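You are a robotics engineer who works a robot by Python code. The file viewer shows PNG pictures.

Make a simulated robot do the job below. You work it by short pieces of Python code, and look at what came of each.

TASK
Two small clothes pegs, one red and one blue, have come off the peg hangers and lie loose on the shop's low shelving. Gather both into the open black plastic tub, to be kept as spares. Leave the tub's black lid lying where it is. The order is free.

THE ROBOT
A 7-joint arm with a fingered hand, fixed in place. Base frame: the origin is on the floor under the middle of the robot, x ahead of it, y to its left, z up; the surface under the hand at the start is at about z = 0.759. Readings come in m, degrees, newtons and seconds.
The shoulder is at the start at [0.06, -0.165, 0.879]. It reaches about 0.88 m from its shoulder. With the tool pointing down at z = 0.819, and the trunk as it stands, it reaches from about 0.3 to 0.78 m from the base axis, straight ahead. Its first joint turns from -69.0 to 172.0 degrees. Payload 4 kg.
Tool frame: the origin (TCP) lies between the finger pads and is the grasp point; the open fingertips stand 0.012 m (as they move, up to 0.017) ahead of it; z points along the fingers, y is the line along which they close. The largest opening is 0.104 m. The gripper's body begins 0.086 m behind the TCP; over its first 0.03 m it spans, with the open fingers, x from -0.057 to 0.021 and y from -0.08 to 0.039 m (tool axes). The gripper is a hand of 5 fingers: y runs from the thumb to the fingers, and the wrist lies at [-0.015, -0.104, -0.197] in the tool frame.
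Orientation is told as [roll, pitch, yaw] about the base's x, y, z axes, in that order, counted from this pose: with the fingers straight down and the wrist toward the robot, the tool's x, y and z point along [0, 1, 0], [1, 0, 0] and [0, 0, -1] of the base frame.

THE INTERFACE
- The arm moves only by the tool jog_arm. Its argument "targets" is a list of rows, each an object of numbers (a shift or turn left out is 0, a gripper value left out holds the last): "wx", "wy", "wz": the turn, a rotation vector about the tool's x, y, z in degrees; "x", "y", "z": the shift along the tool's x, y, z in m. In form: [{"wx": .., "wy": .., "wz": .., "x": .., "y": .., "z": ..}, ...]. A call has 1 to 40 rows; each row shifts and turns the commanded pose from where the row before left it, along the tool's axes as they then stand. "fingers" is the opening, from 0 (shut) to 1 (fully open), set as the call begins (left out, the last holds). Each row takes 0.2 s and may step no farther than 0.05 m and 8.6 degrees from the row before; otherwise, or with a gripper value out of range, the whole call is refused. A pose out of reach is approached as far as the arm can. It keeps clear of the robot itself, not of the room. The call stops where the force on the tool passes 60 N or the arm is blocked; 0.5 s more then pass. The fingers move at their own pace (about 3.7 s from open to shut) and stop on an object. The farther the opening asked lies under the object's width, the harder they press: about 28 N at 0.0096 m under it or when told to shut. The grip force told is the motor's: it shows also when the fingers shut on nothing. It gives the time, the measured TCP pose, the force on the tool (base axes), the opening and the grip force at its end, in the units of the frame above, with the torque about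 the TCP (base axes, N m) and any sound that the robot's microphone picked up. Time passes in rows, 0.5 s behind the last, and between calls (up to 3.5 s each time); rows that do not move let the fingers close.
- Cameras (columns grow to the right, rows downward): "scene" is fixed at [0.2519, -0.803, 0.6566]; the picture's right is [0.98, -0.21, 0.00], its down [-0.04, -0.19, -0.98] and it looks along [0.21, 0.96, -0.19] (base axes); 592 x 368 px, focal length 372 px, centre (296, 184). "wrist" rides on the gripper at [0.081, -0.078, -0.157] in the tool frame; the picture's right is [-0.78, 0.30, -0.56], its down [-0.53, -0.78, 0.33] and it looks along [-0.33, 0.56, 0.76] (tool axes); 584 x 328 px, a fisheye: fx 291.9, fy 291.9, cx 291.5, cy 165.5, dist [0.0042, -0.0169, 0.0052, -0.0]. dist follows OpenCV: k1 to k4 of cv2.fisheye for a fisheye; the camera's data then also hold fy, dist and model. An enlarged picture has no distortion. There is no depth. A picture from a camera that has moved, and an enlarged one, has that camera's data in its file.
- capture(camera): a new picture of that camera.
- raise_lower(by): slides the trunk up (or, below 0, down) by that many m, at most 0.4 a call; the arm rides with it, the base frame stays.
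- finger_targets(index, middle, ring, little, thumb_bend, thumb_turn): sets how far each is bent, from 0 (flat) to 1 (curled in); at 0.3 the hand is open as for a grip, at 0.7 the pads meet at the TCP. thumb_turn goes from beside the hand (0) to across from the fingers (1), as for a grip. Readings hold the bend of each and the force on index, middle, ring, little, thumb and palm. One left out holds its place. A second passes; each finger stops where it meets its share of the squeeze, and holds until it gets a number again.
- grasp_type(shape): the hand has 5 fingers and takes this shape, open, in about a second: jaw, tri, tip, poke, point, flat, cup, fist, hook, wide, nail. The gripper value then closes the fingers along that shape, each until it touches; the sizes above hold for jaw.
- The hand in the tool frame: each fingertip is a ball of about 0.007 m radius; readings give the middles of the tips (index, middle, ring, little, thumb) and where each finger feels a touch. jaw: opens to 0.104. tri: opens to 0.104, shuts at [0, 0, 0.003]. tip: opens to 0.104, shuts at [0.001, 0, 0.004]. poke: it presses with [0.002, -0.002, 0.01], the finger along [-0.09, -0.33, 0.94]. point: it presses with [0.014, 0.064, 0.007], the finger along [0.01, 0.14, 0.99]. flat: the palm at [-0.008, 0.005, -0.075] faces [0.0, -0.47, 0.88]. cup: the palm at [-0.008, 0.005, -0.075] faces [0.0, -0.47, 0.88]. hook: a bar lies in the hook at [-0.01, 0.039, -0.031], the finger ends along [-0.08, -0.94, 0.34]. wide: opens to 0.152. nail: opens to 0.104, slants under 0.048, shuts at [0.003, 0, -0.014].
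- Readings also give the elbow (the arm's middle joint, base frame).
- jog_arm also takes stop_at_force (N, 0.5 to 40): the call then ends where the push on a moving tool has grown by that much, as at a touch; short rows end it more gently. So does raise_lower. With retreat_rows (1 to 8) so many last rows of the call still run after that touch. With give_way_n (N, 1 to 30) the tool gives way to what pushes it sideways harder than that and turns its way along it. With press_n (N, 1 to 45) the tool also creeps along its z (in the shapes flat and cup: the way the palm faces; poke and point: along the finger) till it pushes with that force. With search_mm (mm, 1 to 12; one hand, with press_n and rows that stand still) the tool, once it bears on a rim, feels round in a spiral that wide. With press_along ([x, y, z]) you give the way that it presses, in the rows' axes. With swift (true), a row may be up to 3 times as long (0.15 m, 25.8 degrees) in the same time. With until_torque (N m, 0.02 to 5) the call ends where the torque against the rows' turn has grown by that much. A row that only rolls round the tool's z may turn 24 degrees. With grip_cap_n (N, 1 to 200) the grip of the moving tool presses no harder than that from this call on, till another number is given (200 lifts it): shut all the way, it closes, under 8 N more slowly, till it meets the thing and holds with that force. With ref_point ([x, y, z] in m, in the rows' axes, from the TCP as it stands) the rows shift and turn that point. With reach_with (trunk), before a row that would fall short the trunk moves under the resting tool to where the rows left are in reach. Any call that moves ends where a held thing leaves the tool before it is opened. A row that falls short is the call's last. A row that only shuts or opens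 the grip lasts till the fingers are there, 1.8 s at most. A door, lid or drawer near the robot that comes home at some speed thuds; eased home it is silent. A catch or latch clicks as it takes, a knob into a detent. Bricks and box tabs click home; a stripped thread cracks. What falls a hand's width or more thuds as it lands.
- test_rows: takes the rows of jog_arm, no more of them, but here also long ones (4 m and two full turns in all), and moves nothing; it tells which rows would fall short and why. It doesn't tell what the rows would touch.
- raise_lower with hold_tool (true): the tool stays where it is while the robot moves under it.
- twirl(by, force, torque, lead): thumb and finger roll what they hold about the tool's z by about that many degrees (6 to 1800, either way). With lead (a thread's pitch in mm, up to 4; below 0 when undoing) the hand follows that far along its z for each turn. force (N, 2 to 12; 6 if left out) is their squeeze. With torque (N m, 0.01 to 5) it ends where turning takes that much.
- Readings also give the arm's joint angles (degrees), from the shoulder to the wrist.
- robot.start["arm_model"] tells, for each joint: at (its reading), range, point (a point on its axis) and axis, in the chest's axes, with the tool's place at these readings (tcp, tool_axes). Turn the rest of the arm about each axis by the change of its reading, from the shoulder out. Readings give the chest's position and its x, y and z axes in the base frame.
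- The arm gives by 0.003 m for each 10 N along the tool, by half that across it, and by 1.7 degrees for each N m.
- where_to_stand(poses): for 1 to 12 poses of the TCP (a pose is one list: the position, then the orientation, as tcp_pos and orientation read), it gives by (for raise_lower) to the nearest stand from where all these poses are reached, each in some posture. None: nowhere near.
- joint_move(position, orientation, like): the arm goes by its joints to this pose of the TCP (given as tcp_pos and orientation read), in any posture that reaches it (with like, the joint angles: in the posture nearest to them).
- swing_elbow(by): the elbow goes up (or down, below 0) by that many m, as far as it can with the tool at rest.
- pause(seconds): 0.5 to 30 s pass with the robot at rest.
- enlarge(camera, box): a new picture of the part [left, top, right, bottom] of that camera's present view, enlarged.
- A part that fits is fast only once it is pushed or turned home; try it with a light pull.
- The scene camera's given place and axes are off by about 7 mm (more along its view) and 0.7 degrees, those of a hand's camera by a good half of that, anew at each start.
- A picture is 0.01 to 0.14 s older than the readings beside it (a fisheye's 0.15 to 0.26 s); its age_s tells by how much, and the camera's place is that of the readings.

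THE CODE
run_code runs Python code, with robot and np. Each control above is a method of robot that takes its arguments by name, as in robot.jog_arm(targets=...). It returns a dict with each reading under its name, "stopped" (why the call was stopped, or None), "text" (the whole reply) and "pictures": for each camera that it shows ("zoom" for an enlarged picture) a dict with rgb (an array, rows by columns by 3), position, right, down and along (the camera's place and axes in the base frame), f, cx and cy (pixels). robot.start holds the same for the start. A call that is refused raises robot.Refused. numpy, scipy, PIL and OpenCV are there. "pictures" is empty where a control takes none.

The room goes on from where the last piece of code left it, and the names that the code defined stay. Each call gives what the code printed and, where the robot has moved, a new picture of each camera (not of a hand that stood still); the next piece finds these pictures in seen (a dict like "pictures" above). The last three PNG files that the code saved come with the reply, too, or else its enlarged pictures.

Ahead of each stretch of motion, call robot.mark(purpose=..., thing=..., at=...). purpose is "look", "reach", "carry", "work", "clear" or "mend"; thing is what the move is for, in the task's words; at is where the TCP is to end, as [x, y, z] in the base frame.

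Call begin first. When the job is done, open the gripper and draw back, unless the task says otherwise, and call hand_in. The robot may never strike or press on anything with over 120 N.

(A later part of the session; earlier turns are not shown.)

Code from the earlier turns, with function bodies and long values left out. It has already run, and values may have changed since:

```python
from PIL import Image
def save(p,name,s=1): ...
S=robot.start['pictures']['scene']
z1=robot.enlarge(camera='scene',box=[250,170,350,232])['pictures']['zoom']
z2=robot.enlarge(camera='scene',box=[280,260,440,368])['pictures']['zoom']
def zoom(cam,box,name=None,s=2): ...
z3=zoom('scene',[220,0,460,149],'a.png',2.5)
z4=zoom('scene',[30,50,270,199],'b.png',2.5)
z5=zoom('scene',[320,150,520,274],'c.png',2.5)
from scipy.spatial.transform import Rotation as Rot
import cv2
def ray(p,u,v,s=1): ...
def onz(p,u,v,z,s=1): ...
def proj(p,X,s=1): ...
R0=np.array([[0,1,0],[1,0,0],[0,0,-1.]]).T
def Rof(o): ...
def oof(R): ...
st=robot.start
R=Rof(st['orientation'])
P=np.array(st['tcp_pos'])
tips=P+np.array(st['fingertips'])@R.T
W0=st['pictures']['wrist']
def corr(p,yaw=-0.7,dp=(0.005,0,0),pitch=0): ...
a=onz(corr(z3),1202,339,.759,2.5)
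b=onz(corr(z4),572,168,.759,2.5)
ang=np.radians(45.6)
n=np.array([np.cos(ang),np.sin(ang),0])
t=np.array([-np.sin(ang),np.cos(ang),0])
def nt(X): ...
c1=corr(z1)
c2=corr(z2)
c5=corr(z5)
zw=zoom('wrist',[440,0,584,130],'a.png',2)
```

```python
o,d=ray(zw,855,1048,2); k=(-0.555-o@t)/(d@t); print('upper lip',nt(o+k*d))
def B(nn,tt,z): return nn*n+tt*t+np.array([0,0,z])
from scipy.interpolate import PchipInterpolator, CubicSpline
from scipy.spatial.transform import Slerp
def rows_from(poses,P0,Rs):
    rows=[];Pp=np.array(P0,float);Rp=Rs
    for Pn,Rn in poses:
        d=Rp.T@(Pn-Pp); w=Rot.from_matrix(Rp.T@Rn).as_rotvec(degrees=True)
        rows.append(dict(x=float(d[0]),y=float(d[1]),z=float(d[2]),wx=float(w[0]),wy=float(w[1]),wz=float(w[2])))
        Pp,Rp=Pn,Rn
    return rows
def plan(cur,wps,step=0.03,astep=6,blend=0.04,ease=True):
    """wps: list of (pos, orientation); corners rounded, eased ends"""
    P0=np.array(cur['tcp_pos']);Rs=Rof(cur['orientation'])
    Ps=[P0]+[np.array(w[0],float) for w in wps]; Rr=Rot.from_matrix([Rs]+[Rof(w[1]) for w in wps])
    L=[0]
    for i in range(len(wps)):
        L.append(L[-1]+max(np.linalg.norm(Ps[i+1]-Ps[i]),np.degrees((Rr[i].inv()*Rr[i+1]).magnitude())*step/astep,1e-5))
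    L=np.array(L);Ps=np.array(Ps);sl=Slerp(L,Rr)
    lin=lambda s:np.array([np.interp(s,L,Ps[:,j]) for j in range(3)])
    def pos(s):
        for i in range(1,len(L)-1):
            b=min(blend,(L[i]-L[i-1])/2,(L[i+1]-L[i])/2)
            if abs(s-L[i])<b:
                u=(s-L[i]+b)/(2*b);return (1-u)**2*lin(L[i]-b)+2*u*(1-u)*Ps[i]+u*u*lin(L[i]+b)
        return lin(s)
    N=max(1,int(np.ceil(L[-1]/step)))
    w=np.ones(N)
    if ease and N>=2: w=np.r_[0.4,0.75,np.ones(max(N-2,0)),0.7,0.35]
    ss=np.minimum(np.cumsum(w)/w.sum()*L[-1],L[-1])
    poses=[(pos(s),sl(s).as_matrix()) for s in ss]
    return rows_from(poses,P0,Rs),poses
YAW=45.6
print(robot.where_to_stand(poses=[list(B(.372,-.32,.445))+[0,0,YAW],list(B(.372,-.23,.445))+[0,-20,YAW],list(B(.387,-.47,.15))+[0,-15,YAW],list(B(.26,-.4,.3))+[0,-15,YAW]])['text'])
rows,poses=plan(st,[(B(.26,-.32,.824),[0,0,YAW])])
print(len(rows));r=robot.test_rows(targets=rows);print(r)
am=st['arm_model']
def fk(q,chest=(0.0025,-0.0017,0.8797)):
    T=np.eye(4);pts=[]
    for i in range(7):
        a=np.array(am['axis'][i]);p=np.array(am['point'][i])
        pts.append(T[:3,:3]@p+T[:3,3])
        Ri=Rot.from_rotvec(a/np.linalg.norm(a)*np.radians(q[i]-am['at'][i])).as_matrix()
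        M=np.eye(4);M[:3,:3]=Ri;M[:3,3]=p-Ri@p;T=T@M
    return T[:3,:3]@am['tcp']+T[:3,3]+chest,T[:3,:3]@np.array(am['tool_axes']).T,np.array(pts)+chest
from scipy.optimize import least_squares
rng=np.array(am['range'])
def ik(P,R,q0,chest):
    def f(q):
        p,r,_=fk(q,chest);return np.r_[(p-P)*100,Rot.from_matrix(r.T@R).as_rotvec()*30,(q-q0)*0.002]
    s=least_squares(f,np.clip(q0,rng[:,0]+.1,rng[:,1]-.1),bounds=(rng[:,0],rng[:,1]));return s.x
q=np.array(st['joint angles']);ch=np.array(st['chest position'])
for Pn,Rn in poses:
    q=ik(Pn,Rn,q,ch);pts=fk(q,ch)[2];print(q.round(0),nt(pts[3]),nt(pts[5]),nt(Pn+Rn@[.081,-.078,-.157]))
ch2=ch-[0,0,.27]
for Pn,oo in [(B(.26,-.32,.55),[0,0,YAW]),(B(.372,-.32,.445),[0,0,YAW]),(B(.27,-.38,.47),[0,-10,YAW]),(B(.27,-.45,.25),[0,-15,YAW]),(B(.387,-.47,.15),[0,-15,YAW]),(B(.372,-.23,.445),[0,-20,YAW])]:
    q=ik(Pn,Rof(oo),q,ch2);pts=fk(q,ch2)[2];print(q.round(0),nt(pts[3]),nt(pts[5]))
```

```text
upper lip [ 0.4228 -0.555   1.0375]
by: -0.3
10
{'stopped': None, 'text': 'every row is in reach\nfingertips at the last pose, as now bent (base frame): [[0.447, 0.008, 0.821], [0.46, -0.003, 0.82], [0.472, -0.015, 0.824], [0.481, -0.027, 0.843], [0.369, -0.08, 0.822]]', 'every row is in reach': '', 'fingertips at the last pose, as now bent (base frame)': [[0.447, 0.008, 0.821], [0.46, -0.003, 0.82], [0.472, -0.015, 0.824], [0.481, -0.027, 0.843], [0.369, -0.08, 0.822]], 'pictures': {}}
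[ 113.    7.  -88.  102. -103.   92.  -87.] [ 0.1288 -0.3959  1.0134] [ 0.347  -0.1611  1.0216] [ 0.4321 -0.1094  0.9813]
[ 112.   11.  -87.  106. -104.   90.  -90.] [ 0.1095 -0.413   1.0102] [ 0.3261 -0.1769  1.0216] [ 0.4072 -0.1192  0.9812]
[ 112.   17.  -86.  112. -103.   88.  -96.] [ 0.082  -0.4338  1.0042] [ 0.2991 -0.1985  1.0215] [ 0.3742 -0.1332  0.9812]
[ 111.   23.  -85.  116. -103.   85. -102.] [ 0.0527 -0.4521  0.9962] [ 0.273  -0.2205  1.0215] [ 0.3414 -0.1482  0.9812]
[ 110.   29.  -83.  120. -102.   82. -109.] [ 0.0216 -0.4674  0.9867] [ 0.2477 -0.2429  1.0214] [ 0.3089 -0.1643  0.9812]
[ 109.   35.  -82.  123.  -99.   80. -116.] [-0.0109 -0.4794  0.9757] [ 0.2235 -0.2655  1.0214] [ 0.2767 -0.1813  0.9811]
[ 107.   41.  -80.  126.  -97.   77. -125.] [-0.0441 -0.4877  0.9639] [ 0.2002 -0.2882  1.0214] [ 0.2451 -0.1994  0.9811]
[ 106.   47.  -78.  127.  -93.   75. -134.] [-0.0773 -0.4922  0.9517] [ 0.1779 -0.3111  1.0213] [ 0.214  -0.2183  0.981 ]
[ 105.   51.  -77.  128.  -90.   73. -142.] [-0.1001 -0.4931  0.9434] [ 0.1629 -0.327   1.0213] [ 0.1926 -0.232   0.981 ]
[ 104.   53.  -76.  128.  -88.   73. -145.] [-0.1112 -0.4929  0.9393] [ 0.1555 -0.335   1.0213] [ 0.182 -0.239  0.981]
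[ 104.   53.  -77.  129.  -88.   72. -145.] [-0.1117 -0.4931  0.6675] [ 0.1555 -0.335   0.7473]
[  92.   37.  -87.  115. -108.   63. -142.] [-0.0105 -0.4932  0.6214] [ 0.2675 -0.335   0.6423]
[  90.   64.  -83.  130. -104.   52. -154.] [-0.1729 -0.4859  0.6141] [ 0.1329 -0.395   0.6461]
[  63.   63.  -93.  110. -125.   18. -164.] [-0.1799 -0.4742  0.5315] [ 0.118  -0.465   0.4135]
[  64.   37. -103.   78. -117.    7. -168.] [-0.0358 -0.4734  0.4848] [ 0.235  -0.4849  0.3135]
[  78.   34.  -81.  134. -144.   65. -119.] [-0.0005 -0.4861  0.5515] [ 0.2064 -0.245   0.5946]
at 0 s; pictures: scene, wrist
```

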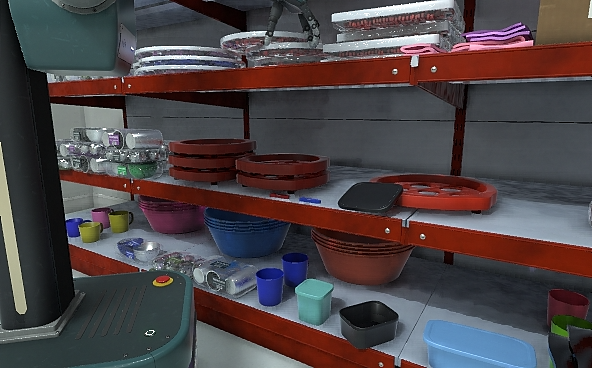

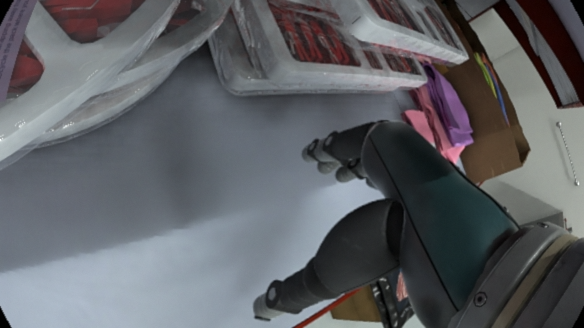

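```python
def show(r):
    print(r['text']); print('nt tcp',nt(np.array(r['tcp_pos'])),'elbow',nt(np.array(r['elbow'])))
def go(wps,fingers=None,step=0.03,astep=6,blend=0.04,ease=True,extra=0,**kw):
    global cur
    rows,_=plan(cur,wps,step,astep,blend,ease)
    rows+= [dict(x=0.0)]*extra
    if fingers is not None: kw['fingers']=fingers
    cur=robot.jog_arm(targets=rows,**kw);return cur
robot.mark(purpose='reach',thing='blue clothes peg',at=[float(v) for v in B(.372,-.32,.445)])
cur=robot.grasp_type(shape='nail');show(cur)
go([(B(.255,-.32,.824),[0,0,YAW])],fingers=0.28,step=0.035);show(cur)
```

```text
time: 0.9
tcp_pos: [0.4635, 0.1636, 0.8237]
orientation: [0.1, 0.2, 0.0]
ft_force: [-0.6, -0.1, -0.3]
ft_torque: [0.04, 0.01, -0.01]
width: 0.1033
finger_force: 0.1
shape: nail
bend: [0.31, 0.9, 0.92, 0.92, 0.3, 0.97]
finger forces: [0.1, 0.0, 0.0, 0.0, 0.0, 0.0]
fingertips: [[0.0004, 0.058, 0.0033], [-0.0093, -0.0023, -0.0423], [-0.0245, -0.0068, -0.0496], [-0.0357, -0.0092, -0.0554], [0.0004, -0.0598, 0.0024]]
joint angles: [113.3, 4.4, -87.8, 99.9, -103.3, 93.4, -85.1]
elbow: [0.3709, -0.1706, 1.0135]
trunk travel left (down, up): [-0.374, 0.536]
chest position: [0.0025, -0.0017, 0.8797]
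chest axes: [[1.0, -0.0001, -0.0026], [0.0001, 1.0, 0.0006], [0.0026, -0.0006, 1.0]]
nt tcp [ 0.4412 -0.2167  0.8237] elbow [ 0.1376 -0.3844  1.0135]
time: 4.1
tcp_pos: [0.4066, -0.0418, 0.8244]
orientation: [-0.2, -0.1, 45.8]
ft_force: [0.5, -0.5, 0.3]
ft_torque: [0.02, 0.02, -0.02]
width: 0.0287
finger_force: 0.0
shape: nail
bend: [0.71, 0.93, 0.95, 0.96, 0.5, 1.0]
finger forces: [0.0, 0.0, 0.0, 0.0, 0.1, 0.0]
fingertips: [[0.002, 0.0206, -0.0141], [-0.0088, -0.0037, -0.0466], [-0.0251, -0.0068, -0.0553], [-0.0358, -0.0082, -0.0621], [0.0019, -0.0219, -0.0148]]
joint angles: [104.1, 52.9, -75.4, 129.4, -87.8, 73.5, -144.9]
elbow: [0.2755, -0.4235, 0.9339]
joints allow a turn about the tool's z of: [350.0, -20.0]
trunk travel left (down, up): [-0.374, 0.536]
chest position: [0.0016, -0.0021, 0.8788]
chest axes: [[1.0, 0.0, -0.0021], [0.0, 1.0, 0.0025], [0.0021, -0.0025, 1.0]]
nt tcp [ 0.2546 -0.3198  0.8244] elbow [-0.1098 -0.4931  0.9339]
at 4 s; pictures: scene, wrist
```

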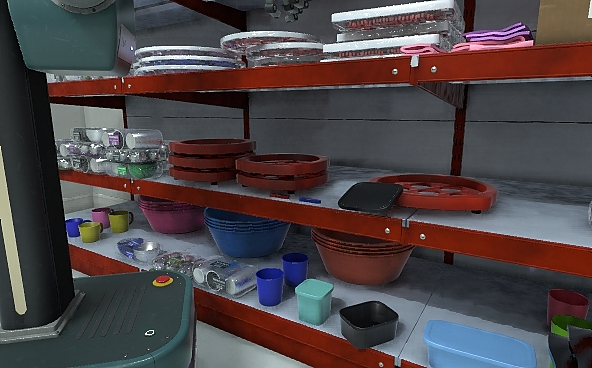

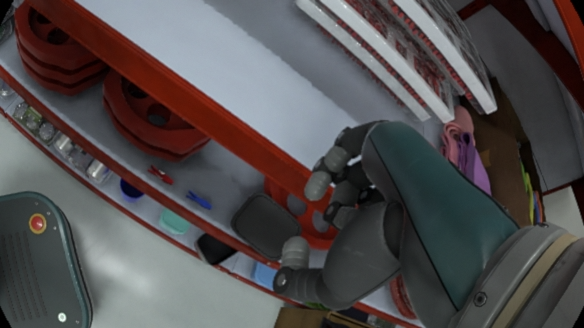

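```python
W1=seen['wrist'];st1=cur
w1=zoom('wrist',[130,135,230,235],'a.png',2)
s1=zoom('scene',[250,0,350,62])
cur=robot.raise_lower(by=-0.29);show(cur);st2=cur
W2=robot.capture(camera='wrist')['pictures']['wrist']
uv=proj(W2,B(.375,-.275,.44))[0];print(uv)
w2=zoom('wrist',[int(uv[0]-80),int(uv[1]-80),int(uv[0]+80),int(uv[1]+80)],'b.png',2)
s2=zoom('scene',[180,60,400,197],'c.png',2.5)
```

```text
time: 8.0
tcp_pos: [0.407, -0.0415, 0.5336]
orientation: [-0.2, 0.0, 45.7]
ft_force: [0.2, 0.5, -0.5]
ft_torque: [0.0, 0.01, 0.01]
width: 0.0287
finger_force: 0.0
shape: nail
bend: [0.71, 0.93, 0.95, 0.96, 0.5, 1.0]
finger forces: [0.0, 0.0, 0.1, 0.1, 0.0, 0.0]
fingertips: [[0.002, 0.0206, -0.0141], [-0.0088, -0.0037, -0.0466], [-0.0251, -0.0068, -0.0553], [-0.0358, -0.0082, -0.0621], [0.0019, -0.0219, -0.0148]]
joint angles: [105.2, 53.2, -76.8, 129.3, -87.4, 72.7, -145.1]
elbow: [0.2716, -0.4261, 0.6512]
trunk travel left (down, up): [-0.084, 0.826]
chest position: [0.0012, -0.0014, 0.5901]
chest axes: [[1.0, 0.0, -0.002], [0.0, 1.0, 0.0025], [0.002, -0.0025, 1.0]]
nt tcp [ 0.2551 -0.3198  0.5336] elbow [-0.1144 -0.4922  0.6512]
[244.0698 119.0988]
at 8 s; pictures: scene, wrist, a.png, b.png, c.png
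```

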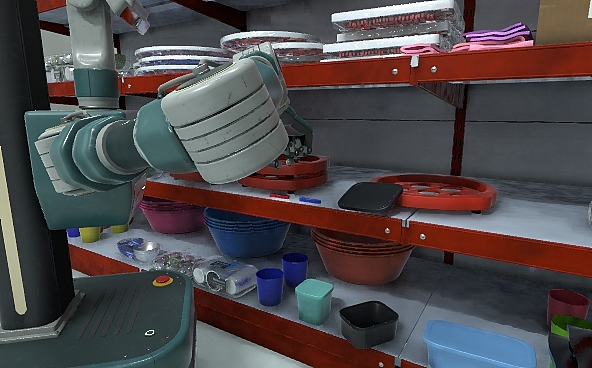

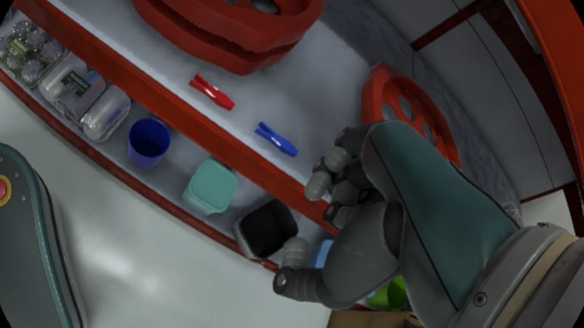

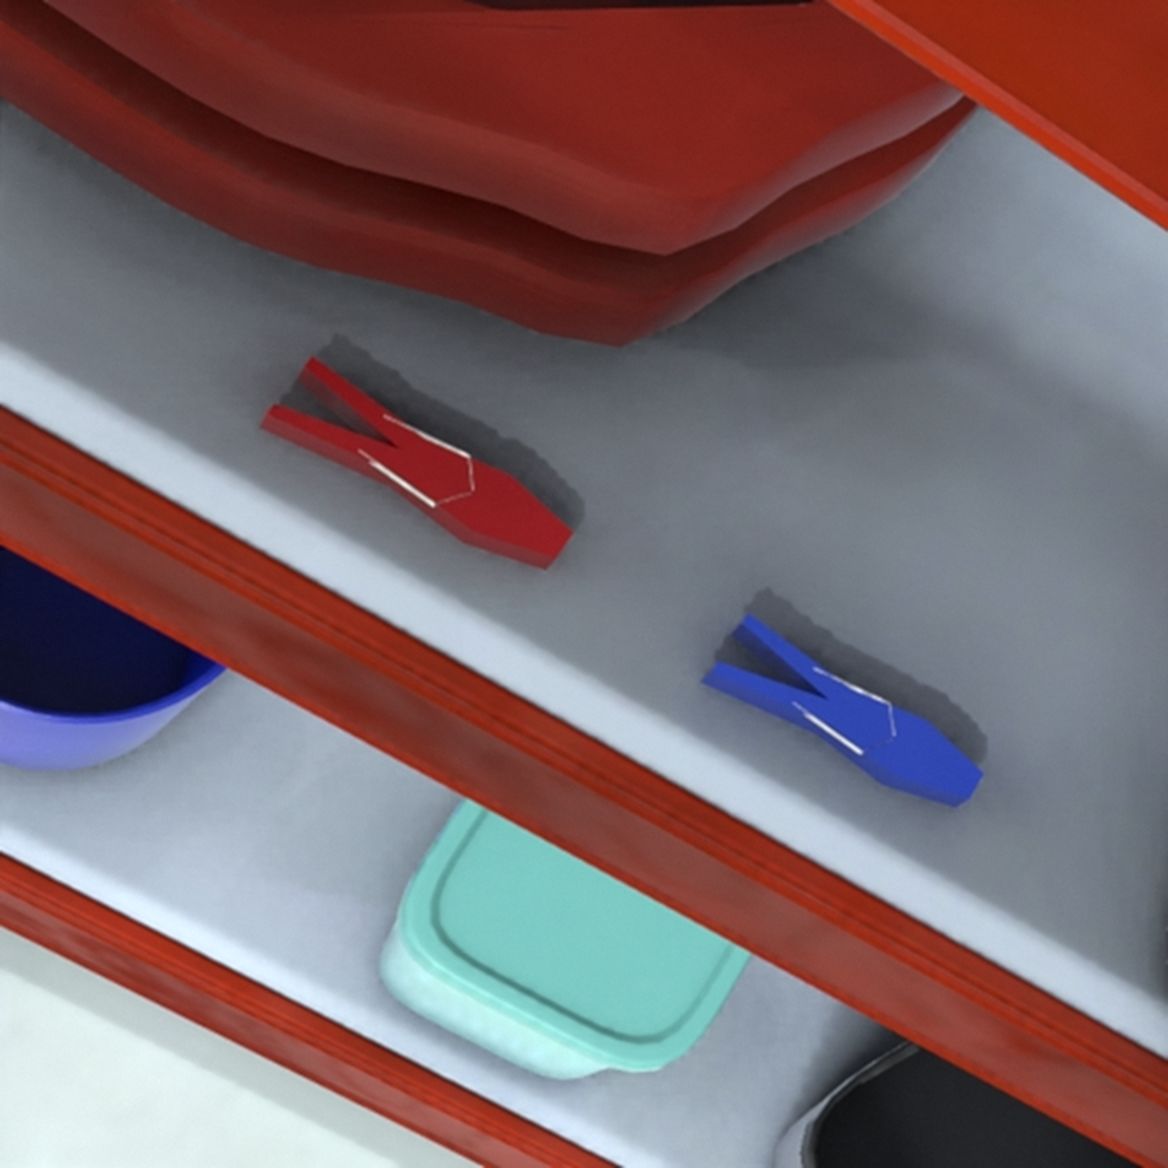

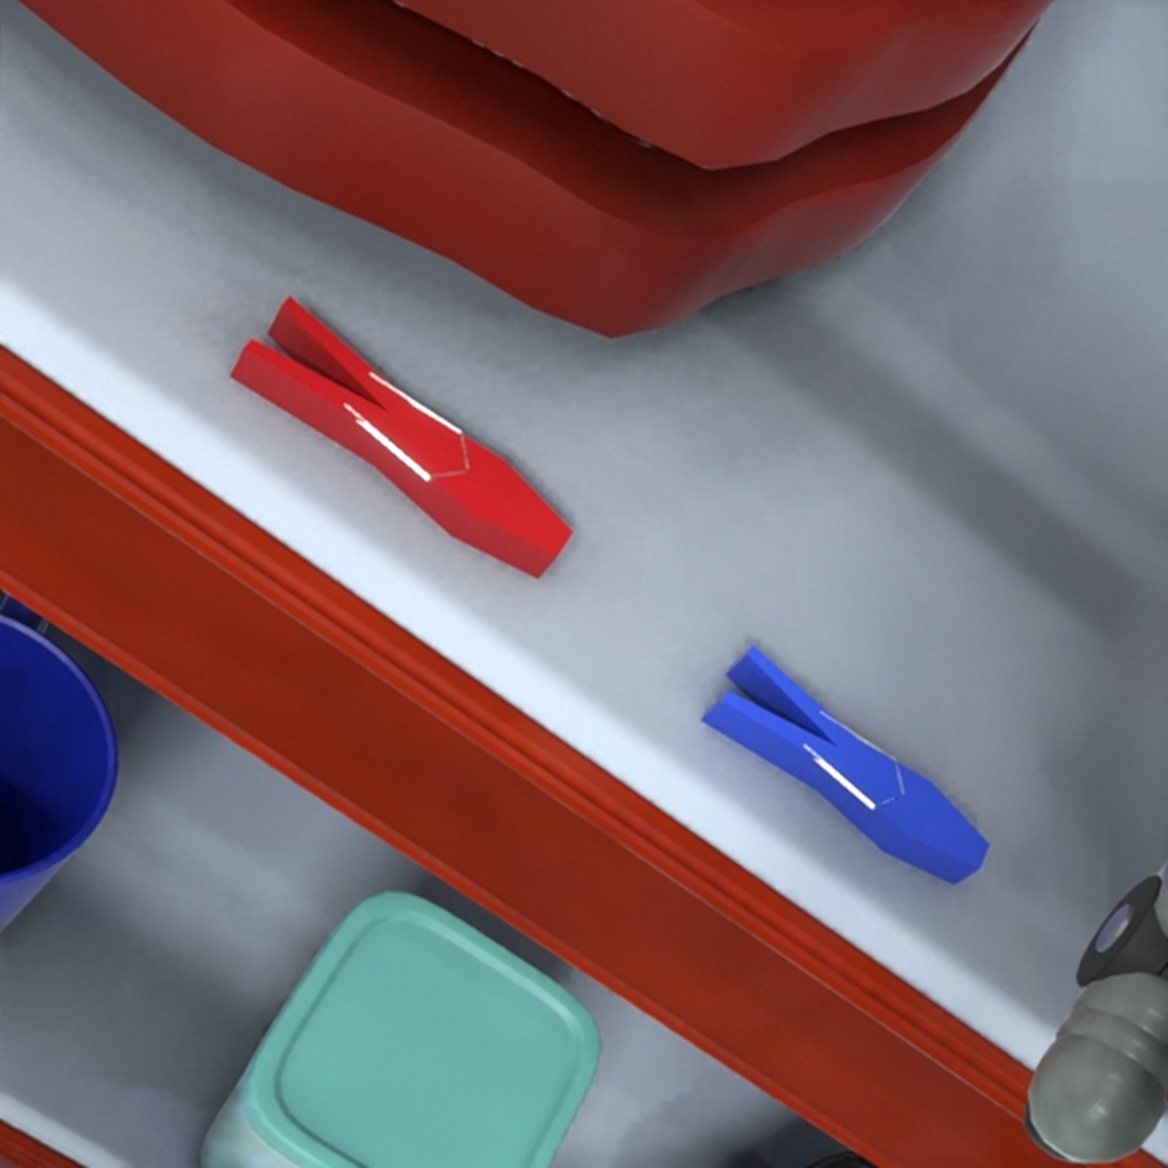

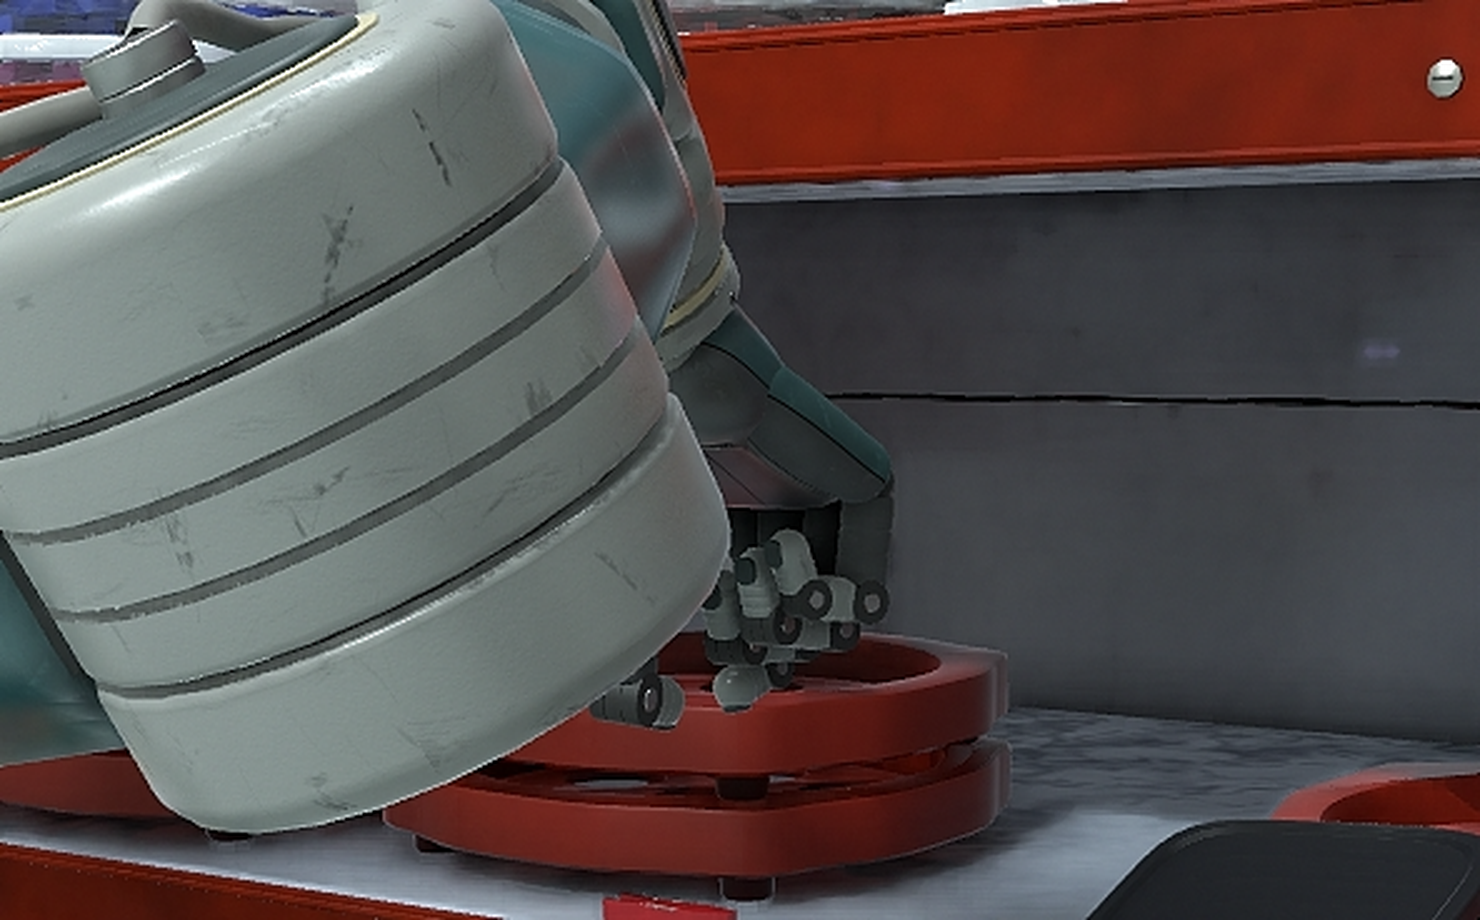

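```python
from PIL import ImageDraw
def mark_pts(p,X,name,s=2,rad=None):
    im=Image.fromarray(p['rgb']);im=im.resize((int(im.width*s),int(im.height*s)),Image.LANCZOS);d=ImageDraw.Draw(im)
    for x,(u,v) in zip(np.atleast_2d(X),proj(p,X,s)):
        d.line([u-6,v,u+6,v],fill='yellow');d.line([u,v-6,u,v+6],fill='yellow')
        if rad:
            r=rad*p['f']*s/np.linalg.norm(x-p['position']);d.ellipse([u-r,v-r,u+r,v+r],outline='yellow')
    im.save(name)
def tipsof(r): return np.array(r['tcp_pos'])+np.array(r['fingertips'])@Rof(r['orientation']).T
w2f=zoom('wrist',[240,130,410,300]);mark_pts(w2f,tipsof(cur),'a.png',2,.007)
w2t=zoom('wrist',[200,165,330,295],'b.png',2)
s2f=zoom('scene',[250,130,330,180]);mark_pts(corr(s2f),tipsof(cur),'c.png',2.5,.007)
obs={'rA':[(w1,261,426),(w2,231,375),(z1,233,319)],'rB':[(w1,272,409),(w2,248,344),(z1,233,283)],'rC':[(w1,313,357),(w2,291,296),(z1,266,273)],
'rD':[(w1,547,569),(w2,538,577),(z1,452,346)],'rE':[(w1,573,533),(w2,573,532),(z1,467,304)],
'bA':[(w1,701,681),(w2,701,719),(z1,585,371)],'bB':[(w1,718,665),(w2,725,694),(z1,584,333)],'bC':[(w1,750,614),(w2,754,646),(z1,617,322)],
'bD':[(w1,956,807),(w2,954,884),(z1,826,401)],'bE':[(w1,983,773),(w2,989,846),(z1,840,356)],
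'tr1':[(w1,620,346),(w2,612,338)],'tr2':[(w1,667,254),(w2,714,169)]}
def tri(rs):
    A=np.zeros((3,3));b=np.zeros(3)
    for o,d in rs: M=np.eye(3)-np.outer(d,d);A+=M;b+=M@o
    X=np.linalg.solve(A,b);return X,[round(1000*np.linalg.norm(np.cross(X-o,d)),1) for o,d in rs]
for k,v in obs.items():
    X,e=tri([ray(p,u,vv,2) for p,u,vv in v[:2]]);X2,e2=tri([ray(corr(p) if p is z1 else p,u,vv,2) for p,u,vv in v])
    print(k,nt(X),np.array(e),nt(X2),np.array(e2))
```

```text
rA [ 0.3671 -0.2032  0.444 ] [0.3 0.3] [ 0.3684 -0.202   0.4399] [0.6 1.9 2.4]
rB [ 0.3683 -0.2033  0.451 ] [0.3 0.3] [ 0.369  -0.2021  0.4479] [0.9 1.9 2.7]
rC [ 0.3803 -0.2036  0.4516] [0.3 0.3] [ 0.3813 -0.2023  0.4479] [0.8 2.1 2.8]
rD [ 0.3699 -0.2571  0.4438] [0.3 0.3] [ 0.371  -0.2566  0.4402] [0.9 1.5 2.1]
rE [ 0.3757 -0.2573  0.4512] [0.1 0.1] [ 0.3765 -0.2568  0.4482] [0.8 1.4 2. ]
bA [ 0.3658 -0.2916  0.4432] [0.5 0.5] [ 0.3668 -0.2915  0.44  ] [0.9 1.3 1.7]
bB [ 0.3678 -0.2919  0.4497] [0.6 0.6] [ 0.3678 -0.2913  0.448 ] [1.4 1.2 2.3]
bC [ 0.3794 -0.2922  0.4503] [0.4 0.4] [ 0.3799 -0.2918  0.448 ] [1.1 1.3 2. ]
bD [ 0.3696 -0.3463  0.4412] [0.8 0.8] [ 0.3696 -0.346   0.44  ] [1.2 1.  1.4]
bE [ 0.3756 -0.3466  0.4484] [0.6 0.6] [ 0.3752 -0.3461  0.4481] [1.  0.7 1.3]
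tr1 [ 0.4107 -0.2456  0.4558] [0.1 0.1] [ 0.4107 -0.2456  0.4558] [0.1 0.1]
tr2 [ 0.4134 -0.2429  0.4945] [0.1 0.1] [ 0.4134 -0.2429  0.4945] [0.1 0.1]
at 8 s; pictures: a.png, b.png, c.png
```

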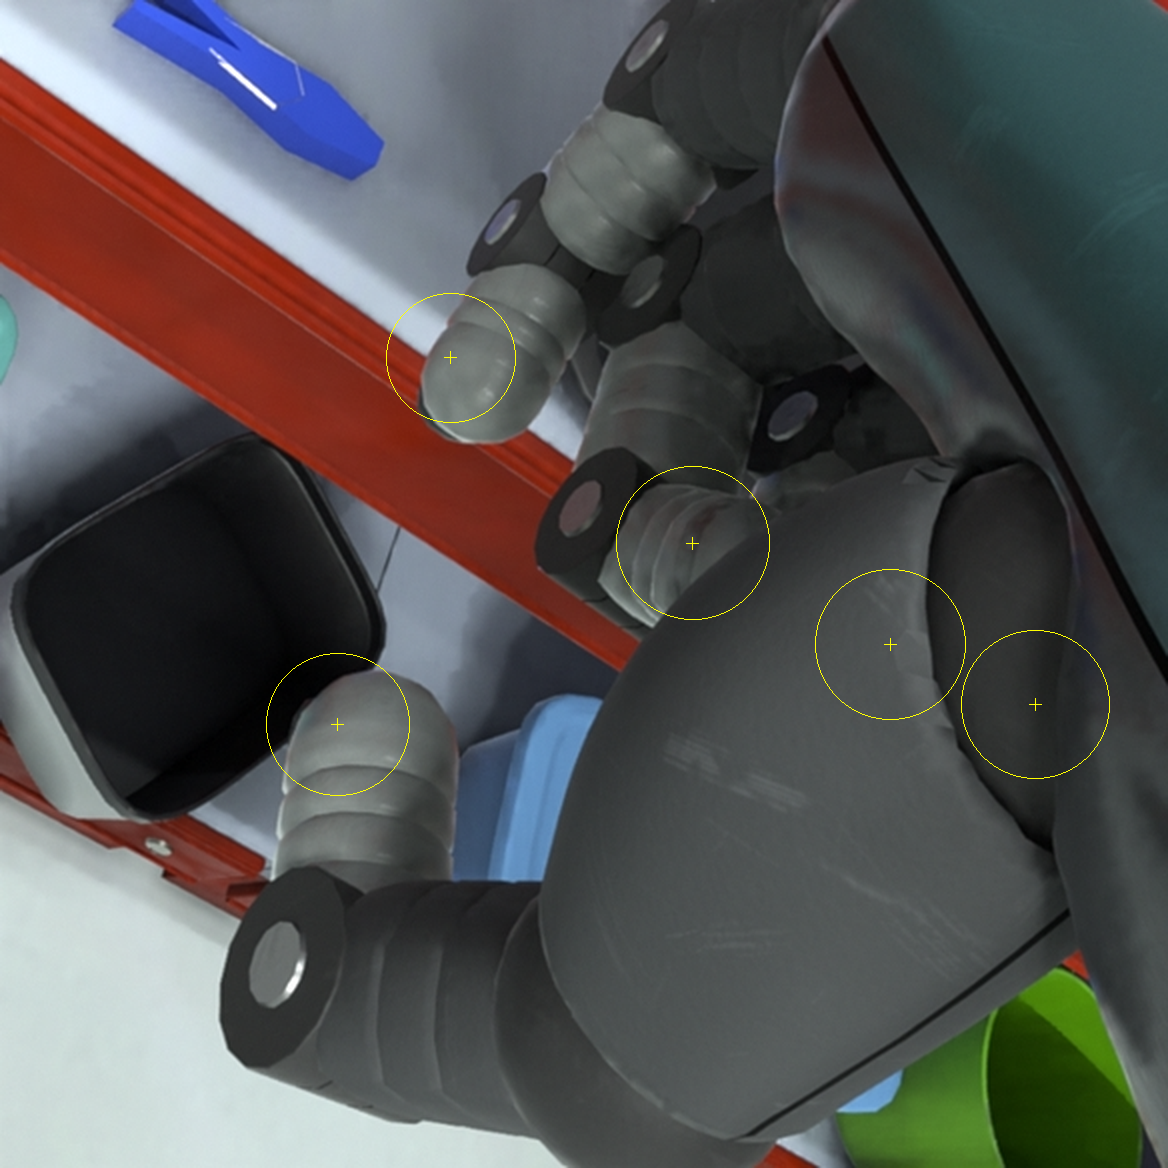

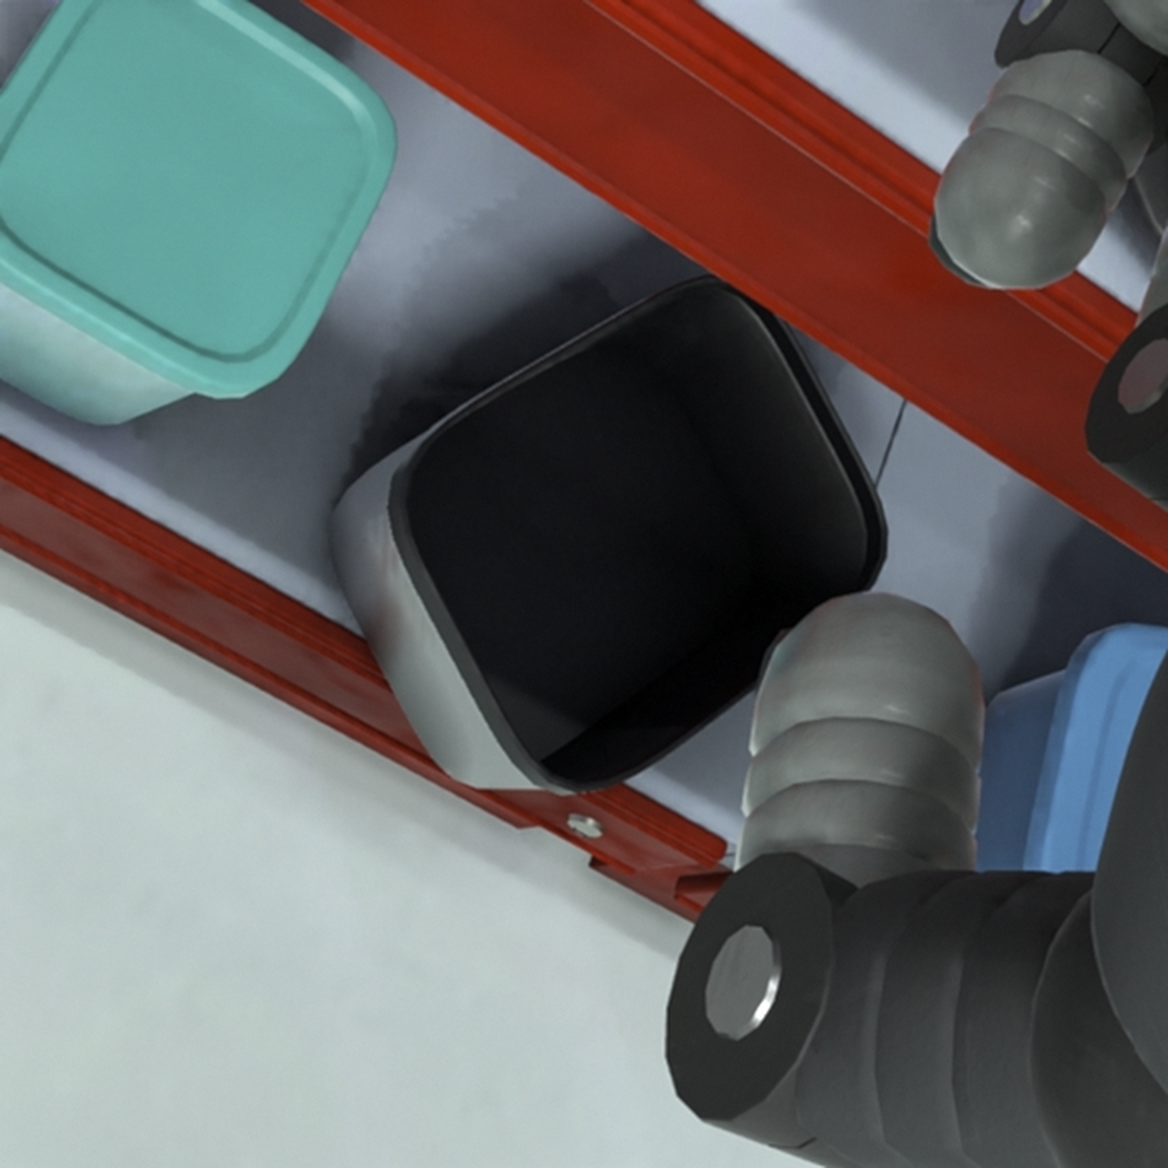

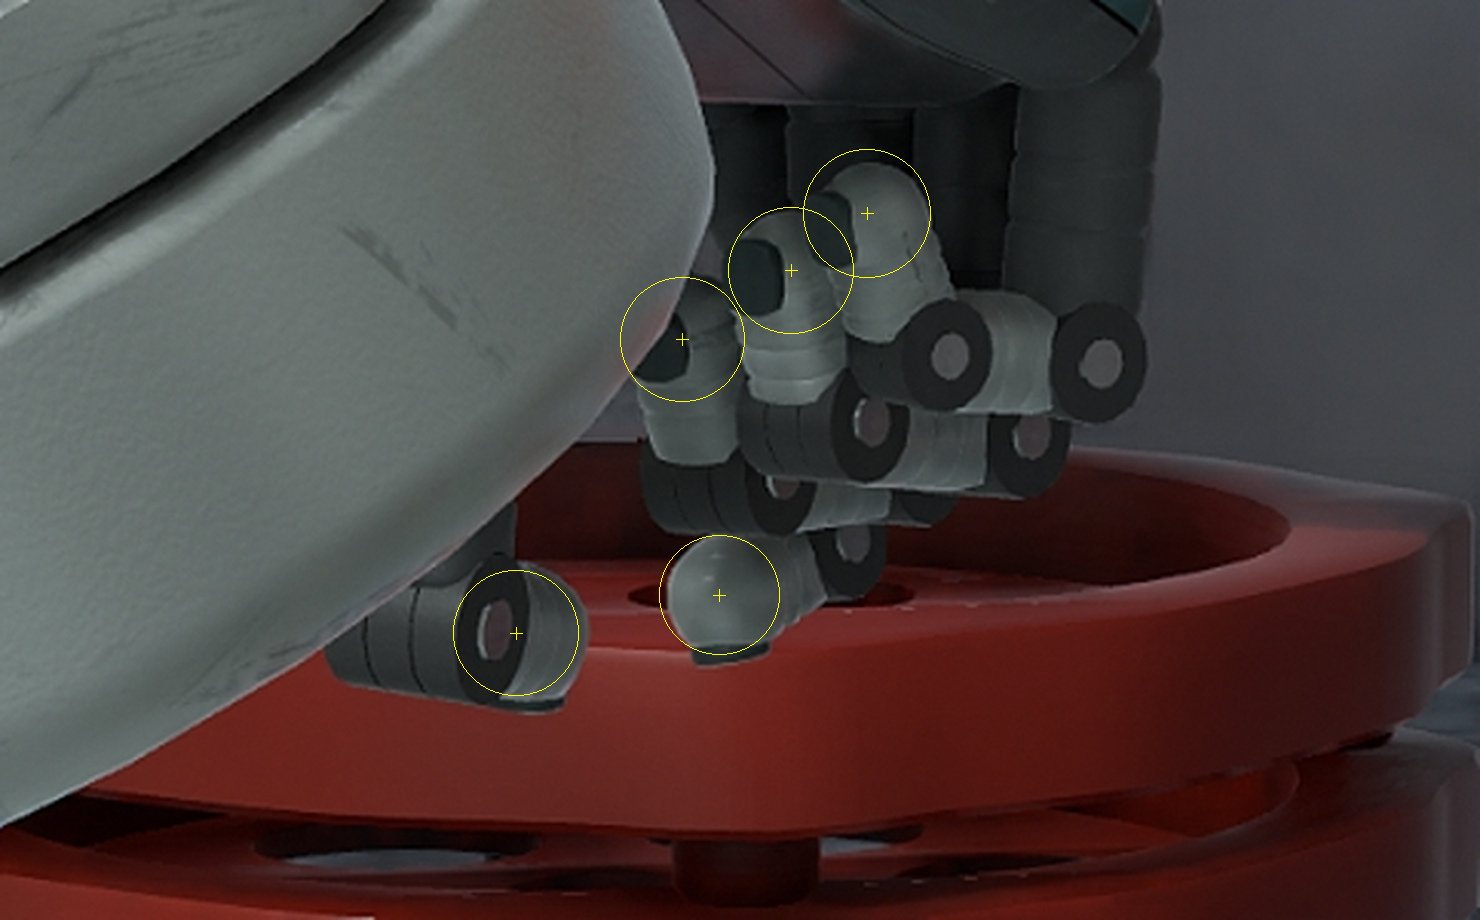

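```python
def cal(p,c):
    # c: 3 rotvec (cam axes), 3 shift (cam axes)
    A=np.stack([p['right'],p['down'],p['along']],1);A2=A@Rot.from_rotvec(c[:3]).as_matrix()
    q=dict(p);q['right'],q['down'],q['along']=A2.T;q['position']=p['position']+A@c[3:];return q
def calw(p,r,c):
    Rt=Rof(r['orientation']);D=Rt@Rot.from_rotvec(c[:3]).as_matrix()@Rt.T
    q=dict(p)
    for k in('right','down','along'): q[k]=D@p[k]
    q['position']=p['position']+Rt@c[3:];return q
for p,r in [(w1,st1),(W1,st1),(w2,st2),(W2,st2),(w2f,st2),(w2t,st2),(W0,st)]: p['st']=r
CS=np.zeros(6);CW=np.zeros(6)
def C(p,cs=None,cw=None): return calw(p,p['st'],CW if cw is None else cw) if 'st' in p else cal(p,CS if cs is None else cs)
known=[(w2f,tipsof(st2)[0],487,378,2,.0005),(w2f,tipsof(st2)[4],374,752,2,.0007),
(s2f,tipsof(st2)[0],724,592,2.5,.001),(s2f,tipsof(st2)[4],522,630,2.5,.001),(s2f,tipsof(st2)[3],872,213,2.5,.001),(z3,tipsof(st)[4],290,265,2.5,.0015)]
obsS={k:[(p,u,v,2) for p,u,v in vv] for k,vv in obs.items()}
def ba():
    global CS,CW,PT
    keys=list(obsS)
    X0=[tri([ray(C(p),u,v,s) for p,u,v,s in obsS[k]])[0] for k in keys]
    def f(x):
        cs,cw=x[:6],x[6:12];X=x[12:].reshape(-1,3);e=[cs[:3]/.009,cs[3:]/.006,cw[:3]/.005,cw[3:]/.003]
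        for k,Xk in zip(keys,X):
            for p,u,v,s in obsS[k]:
                o,d=ray(C(p,cs,cw),u,v,s);e.append(np.cross(Xk-o,d)/(0.0003+0.0015*np.linalg.norm(Xk-o) if 'st' in p else .0005))
        for p,Xk,u,v,s,sg in known:
            o,d=ray(C(p,cs,cw),u,v,s);e.append(np.cross(Xk-o,d)/sg)
        zs=np.array([X[keys.index(k)][2] for k in('rA','rD','bA','bD')]);e.append((zs-zs.mean())/.0003)
        return np.concatenate(e)
    s=least_squares(f,np.r_[CS,CW,np.ravel(X0)],x_scale=.001)
    CS,CW=s.x[:6],s.x[6:12];PT=dict(zip(keys,s.x[12:].reshape(-1,3)))
    print(s.cost,CS,CW)
    for k in keys: print(k,nt(PT[k]))
ba()
def topview(p,z,nr,tr,name,res=0.0002):
    ns=np.arange(nr[1],nr[0],-res);ts=np.arange(tr[1],tr[0],-res)
    T,N=np.meshgrid(ts,ns);X=N.reshape(-1,1)*n+T.reshape(-1,1)*t+[0,0,z]
    uv=proj(p,X).astype(np.float32).reshape(*T.shape,2)
    im=Image.fromarray(cv2.remap(p['rgb'],uv[...,0],uv[...,1],cv2.INTER_CUBIC));d=ImageDraw.Draw(im,'RGBA')
    for a in np.arange(np.ceil(nr[0]*100),nr[1]*100)/100: y=(nr[1]-a)/res;d.line([0,y,im.width,y],fill=(255,255,0,70));d.text((2,y),'%.2f'%a,fill='yellow')
    for a in np.arange(np.ceil(tr[0]*100),tr[1]*100)/100: x=(tr[1]-a)/res;d.line([x,0,x,im.height],fill=(255,255,0,70));d.text((x,2),'%.2f'%a,fill='yellow')
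    im.save(name)
topview(C(w2),PT['rB'][2],(.33,.47),(-.38,-.15),'a.png')
topview(C(w2t),.181,(.29,.48),(-.57,-.35),'b.png')
topview(C(W1),.46,(.30,.52),(-.55,-.2),'c.png',.0003)
```

```text
7.2609547047872915 [0.0026 0.0146 0.0011 0.0023 0.0018 0.005 ] [-0.0056  0.0004 -0.0058  0.0037 -0.0008  0.0014]
rA [ 0.3712 -0.1977  0.4385]
rB [ 0.3716 -0.1977  0.4465]
rC [ 0.3841 -0.1978  0.4465]
rD [ 0.3742 -0.2523  0.4386]
rE [ 0.3797 -0.2526  0.4467]
bA [ 0.3701 -0.2874  0.4385]
bB [ 0.3709 -0.287   0.4465]
bC [ 0.3832 -0.2876  0.4464]
bD [ 0.3732 -0.3421  0.4385]
bE [ 0.3787 -0.3423  0.4467]
tr1 [ 0.4141 -0.2405  0.4527]
tr2 [ 0.4164 -0.2378  0.4921]
at 8 s; pictures: a.png, b.png, c.png
```

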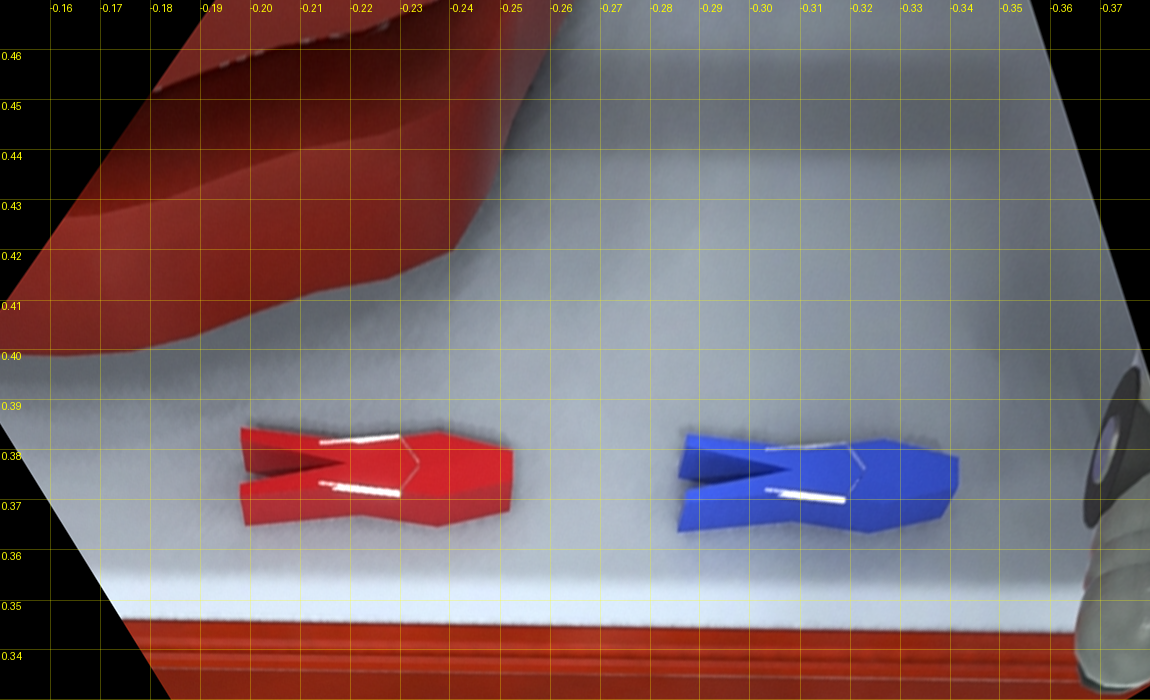

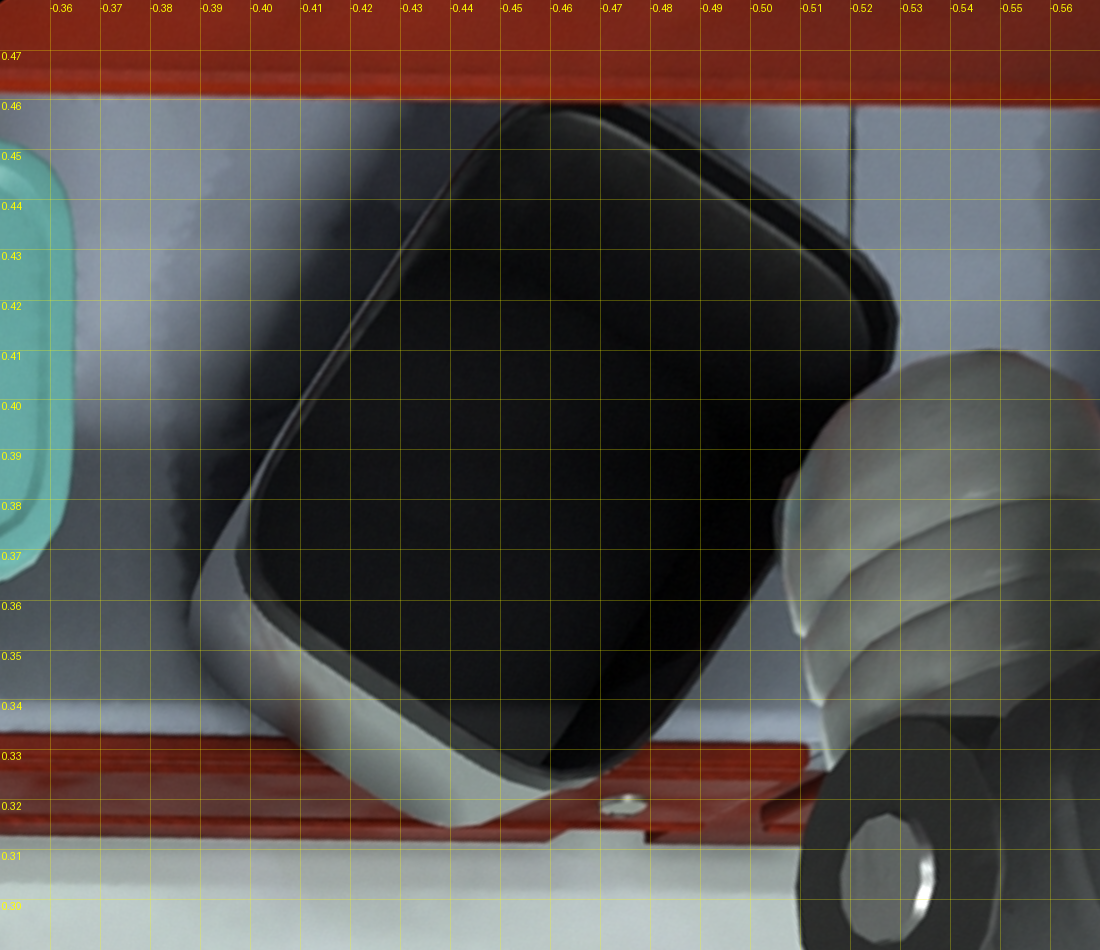

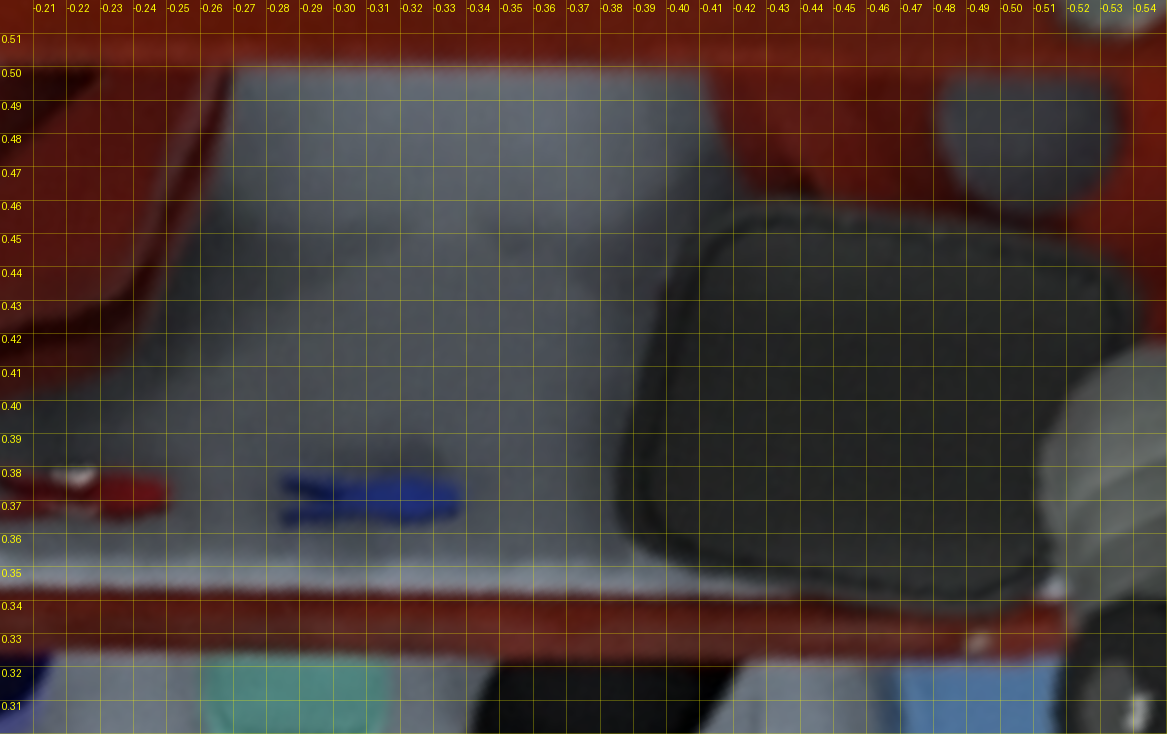

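```python
YB=44.7
def tcp_for(pt,o,off=(0.002,-0.0006,0)): return np.array(pt)-Rof(o)@np.array(off)
oB=[0,0,YB]
go([(tcp_for(B(.36,-.313,.48),oB),oB),(tcp_for(B(.3765,-.313,.450),oB),oB)],step=0.025);show(cur)
def wz(box,name=None,s=2):
    z=zoom('wrist',box,name,s);z['st']=cur;return z
w3=wz([210,140,380,310]);st3=cur
mark_pts(C(w3),[PT[k] for k in PT if k[0]=='b']+list(tipsof(cur)[[0,4]]),'a.png')
s3=zoom('scene',[260,150,370,218]);mark_pts(C(s3),tipsof(cur),'b.png',2.5,.007)
```

```text
time: 10.1
tcp_pos: [0.4899, 0.0507, 0.4509]
orientation: [0.2, -0.1, 44.8]
ft_force: [-0.2, 0.6, 0.1]
ft_torque: [-0.04, 0.01, 0.03]
width: 0.0287
finger_force: 0.1
shape: nail
bend: [0.71, 0.93, 0.95, 0.96, 0.5, 1.0]
finger forces: [0.1, 0.0, 0.0, 0.0, 0.1, 0.1]
fingertips: [[0.002, 0.0206, -0.0141], [-0.0088, -0.0037, -0.0466], [-0.0251, -0.0068, -0.0553], [-0.0358, -0.0082, -0.0621], [0.0019, -0.0219, -0.0148]]
joint angles: [95.1, 35.0, -85.3, 114.5, -105.5, 65.2, -140.7]
elbow: [0.3481, -0.3432, 0.6151]
joints allow a turn about the tool's z of: [350.0, -20.0]
trunk travel left (down, up): [-0.084, 0.826]
chest position: [0.0016, -0.001, 0.5901]
chest axes: [[1.0, 0.0, -0.0027], [0.0, 1.0, 0.0019], [0.0027, -0.0019, 1.0]]
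nt tcp [ 0.379  -0.3145  0.4509] elbow [-0.0017 -0.4888  0.6151]
at 10 s; pictures: scene, wrist, a.png, b.png
```

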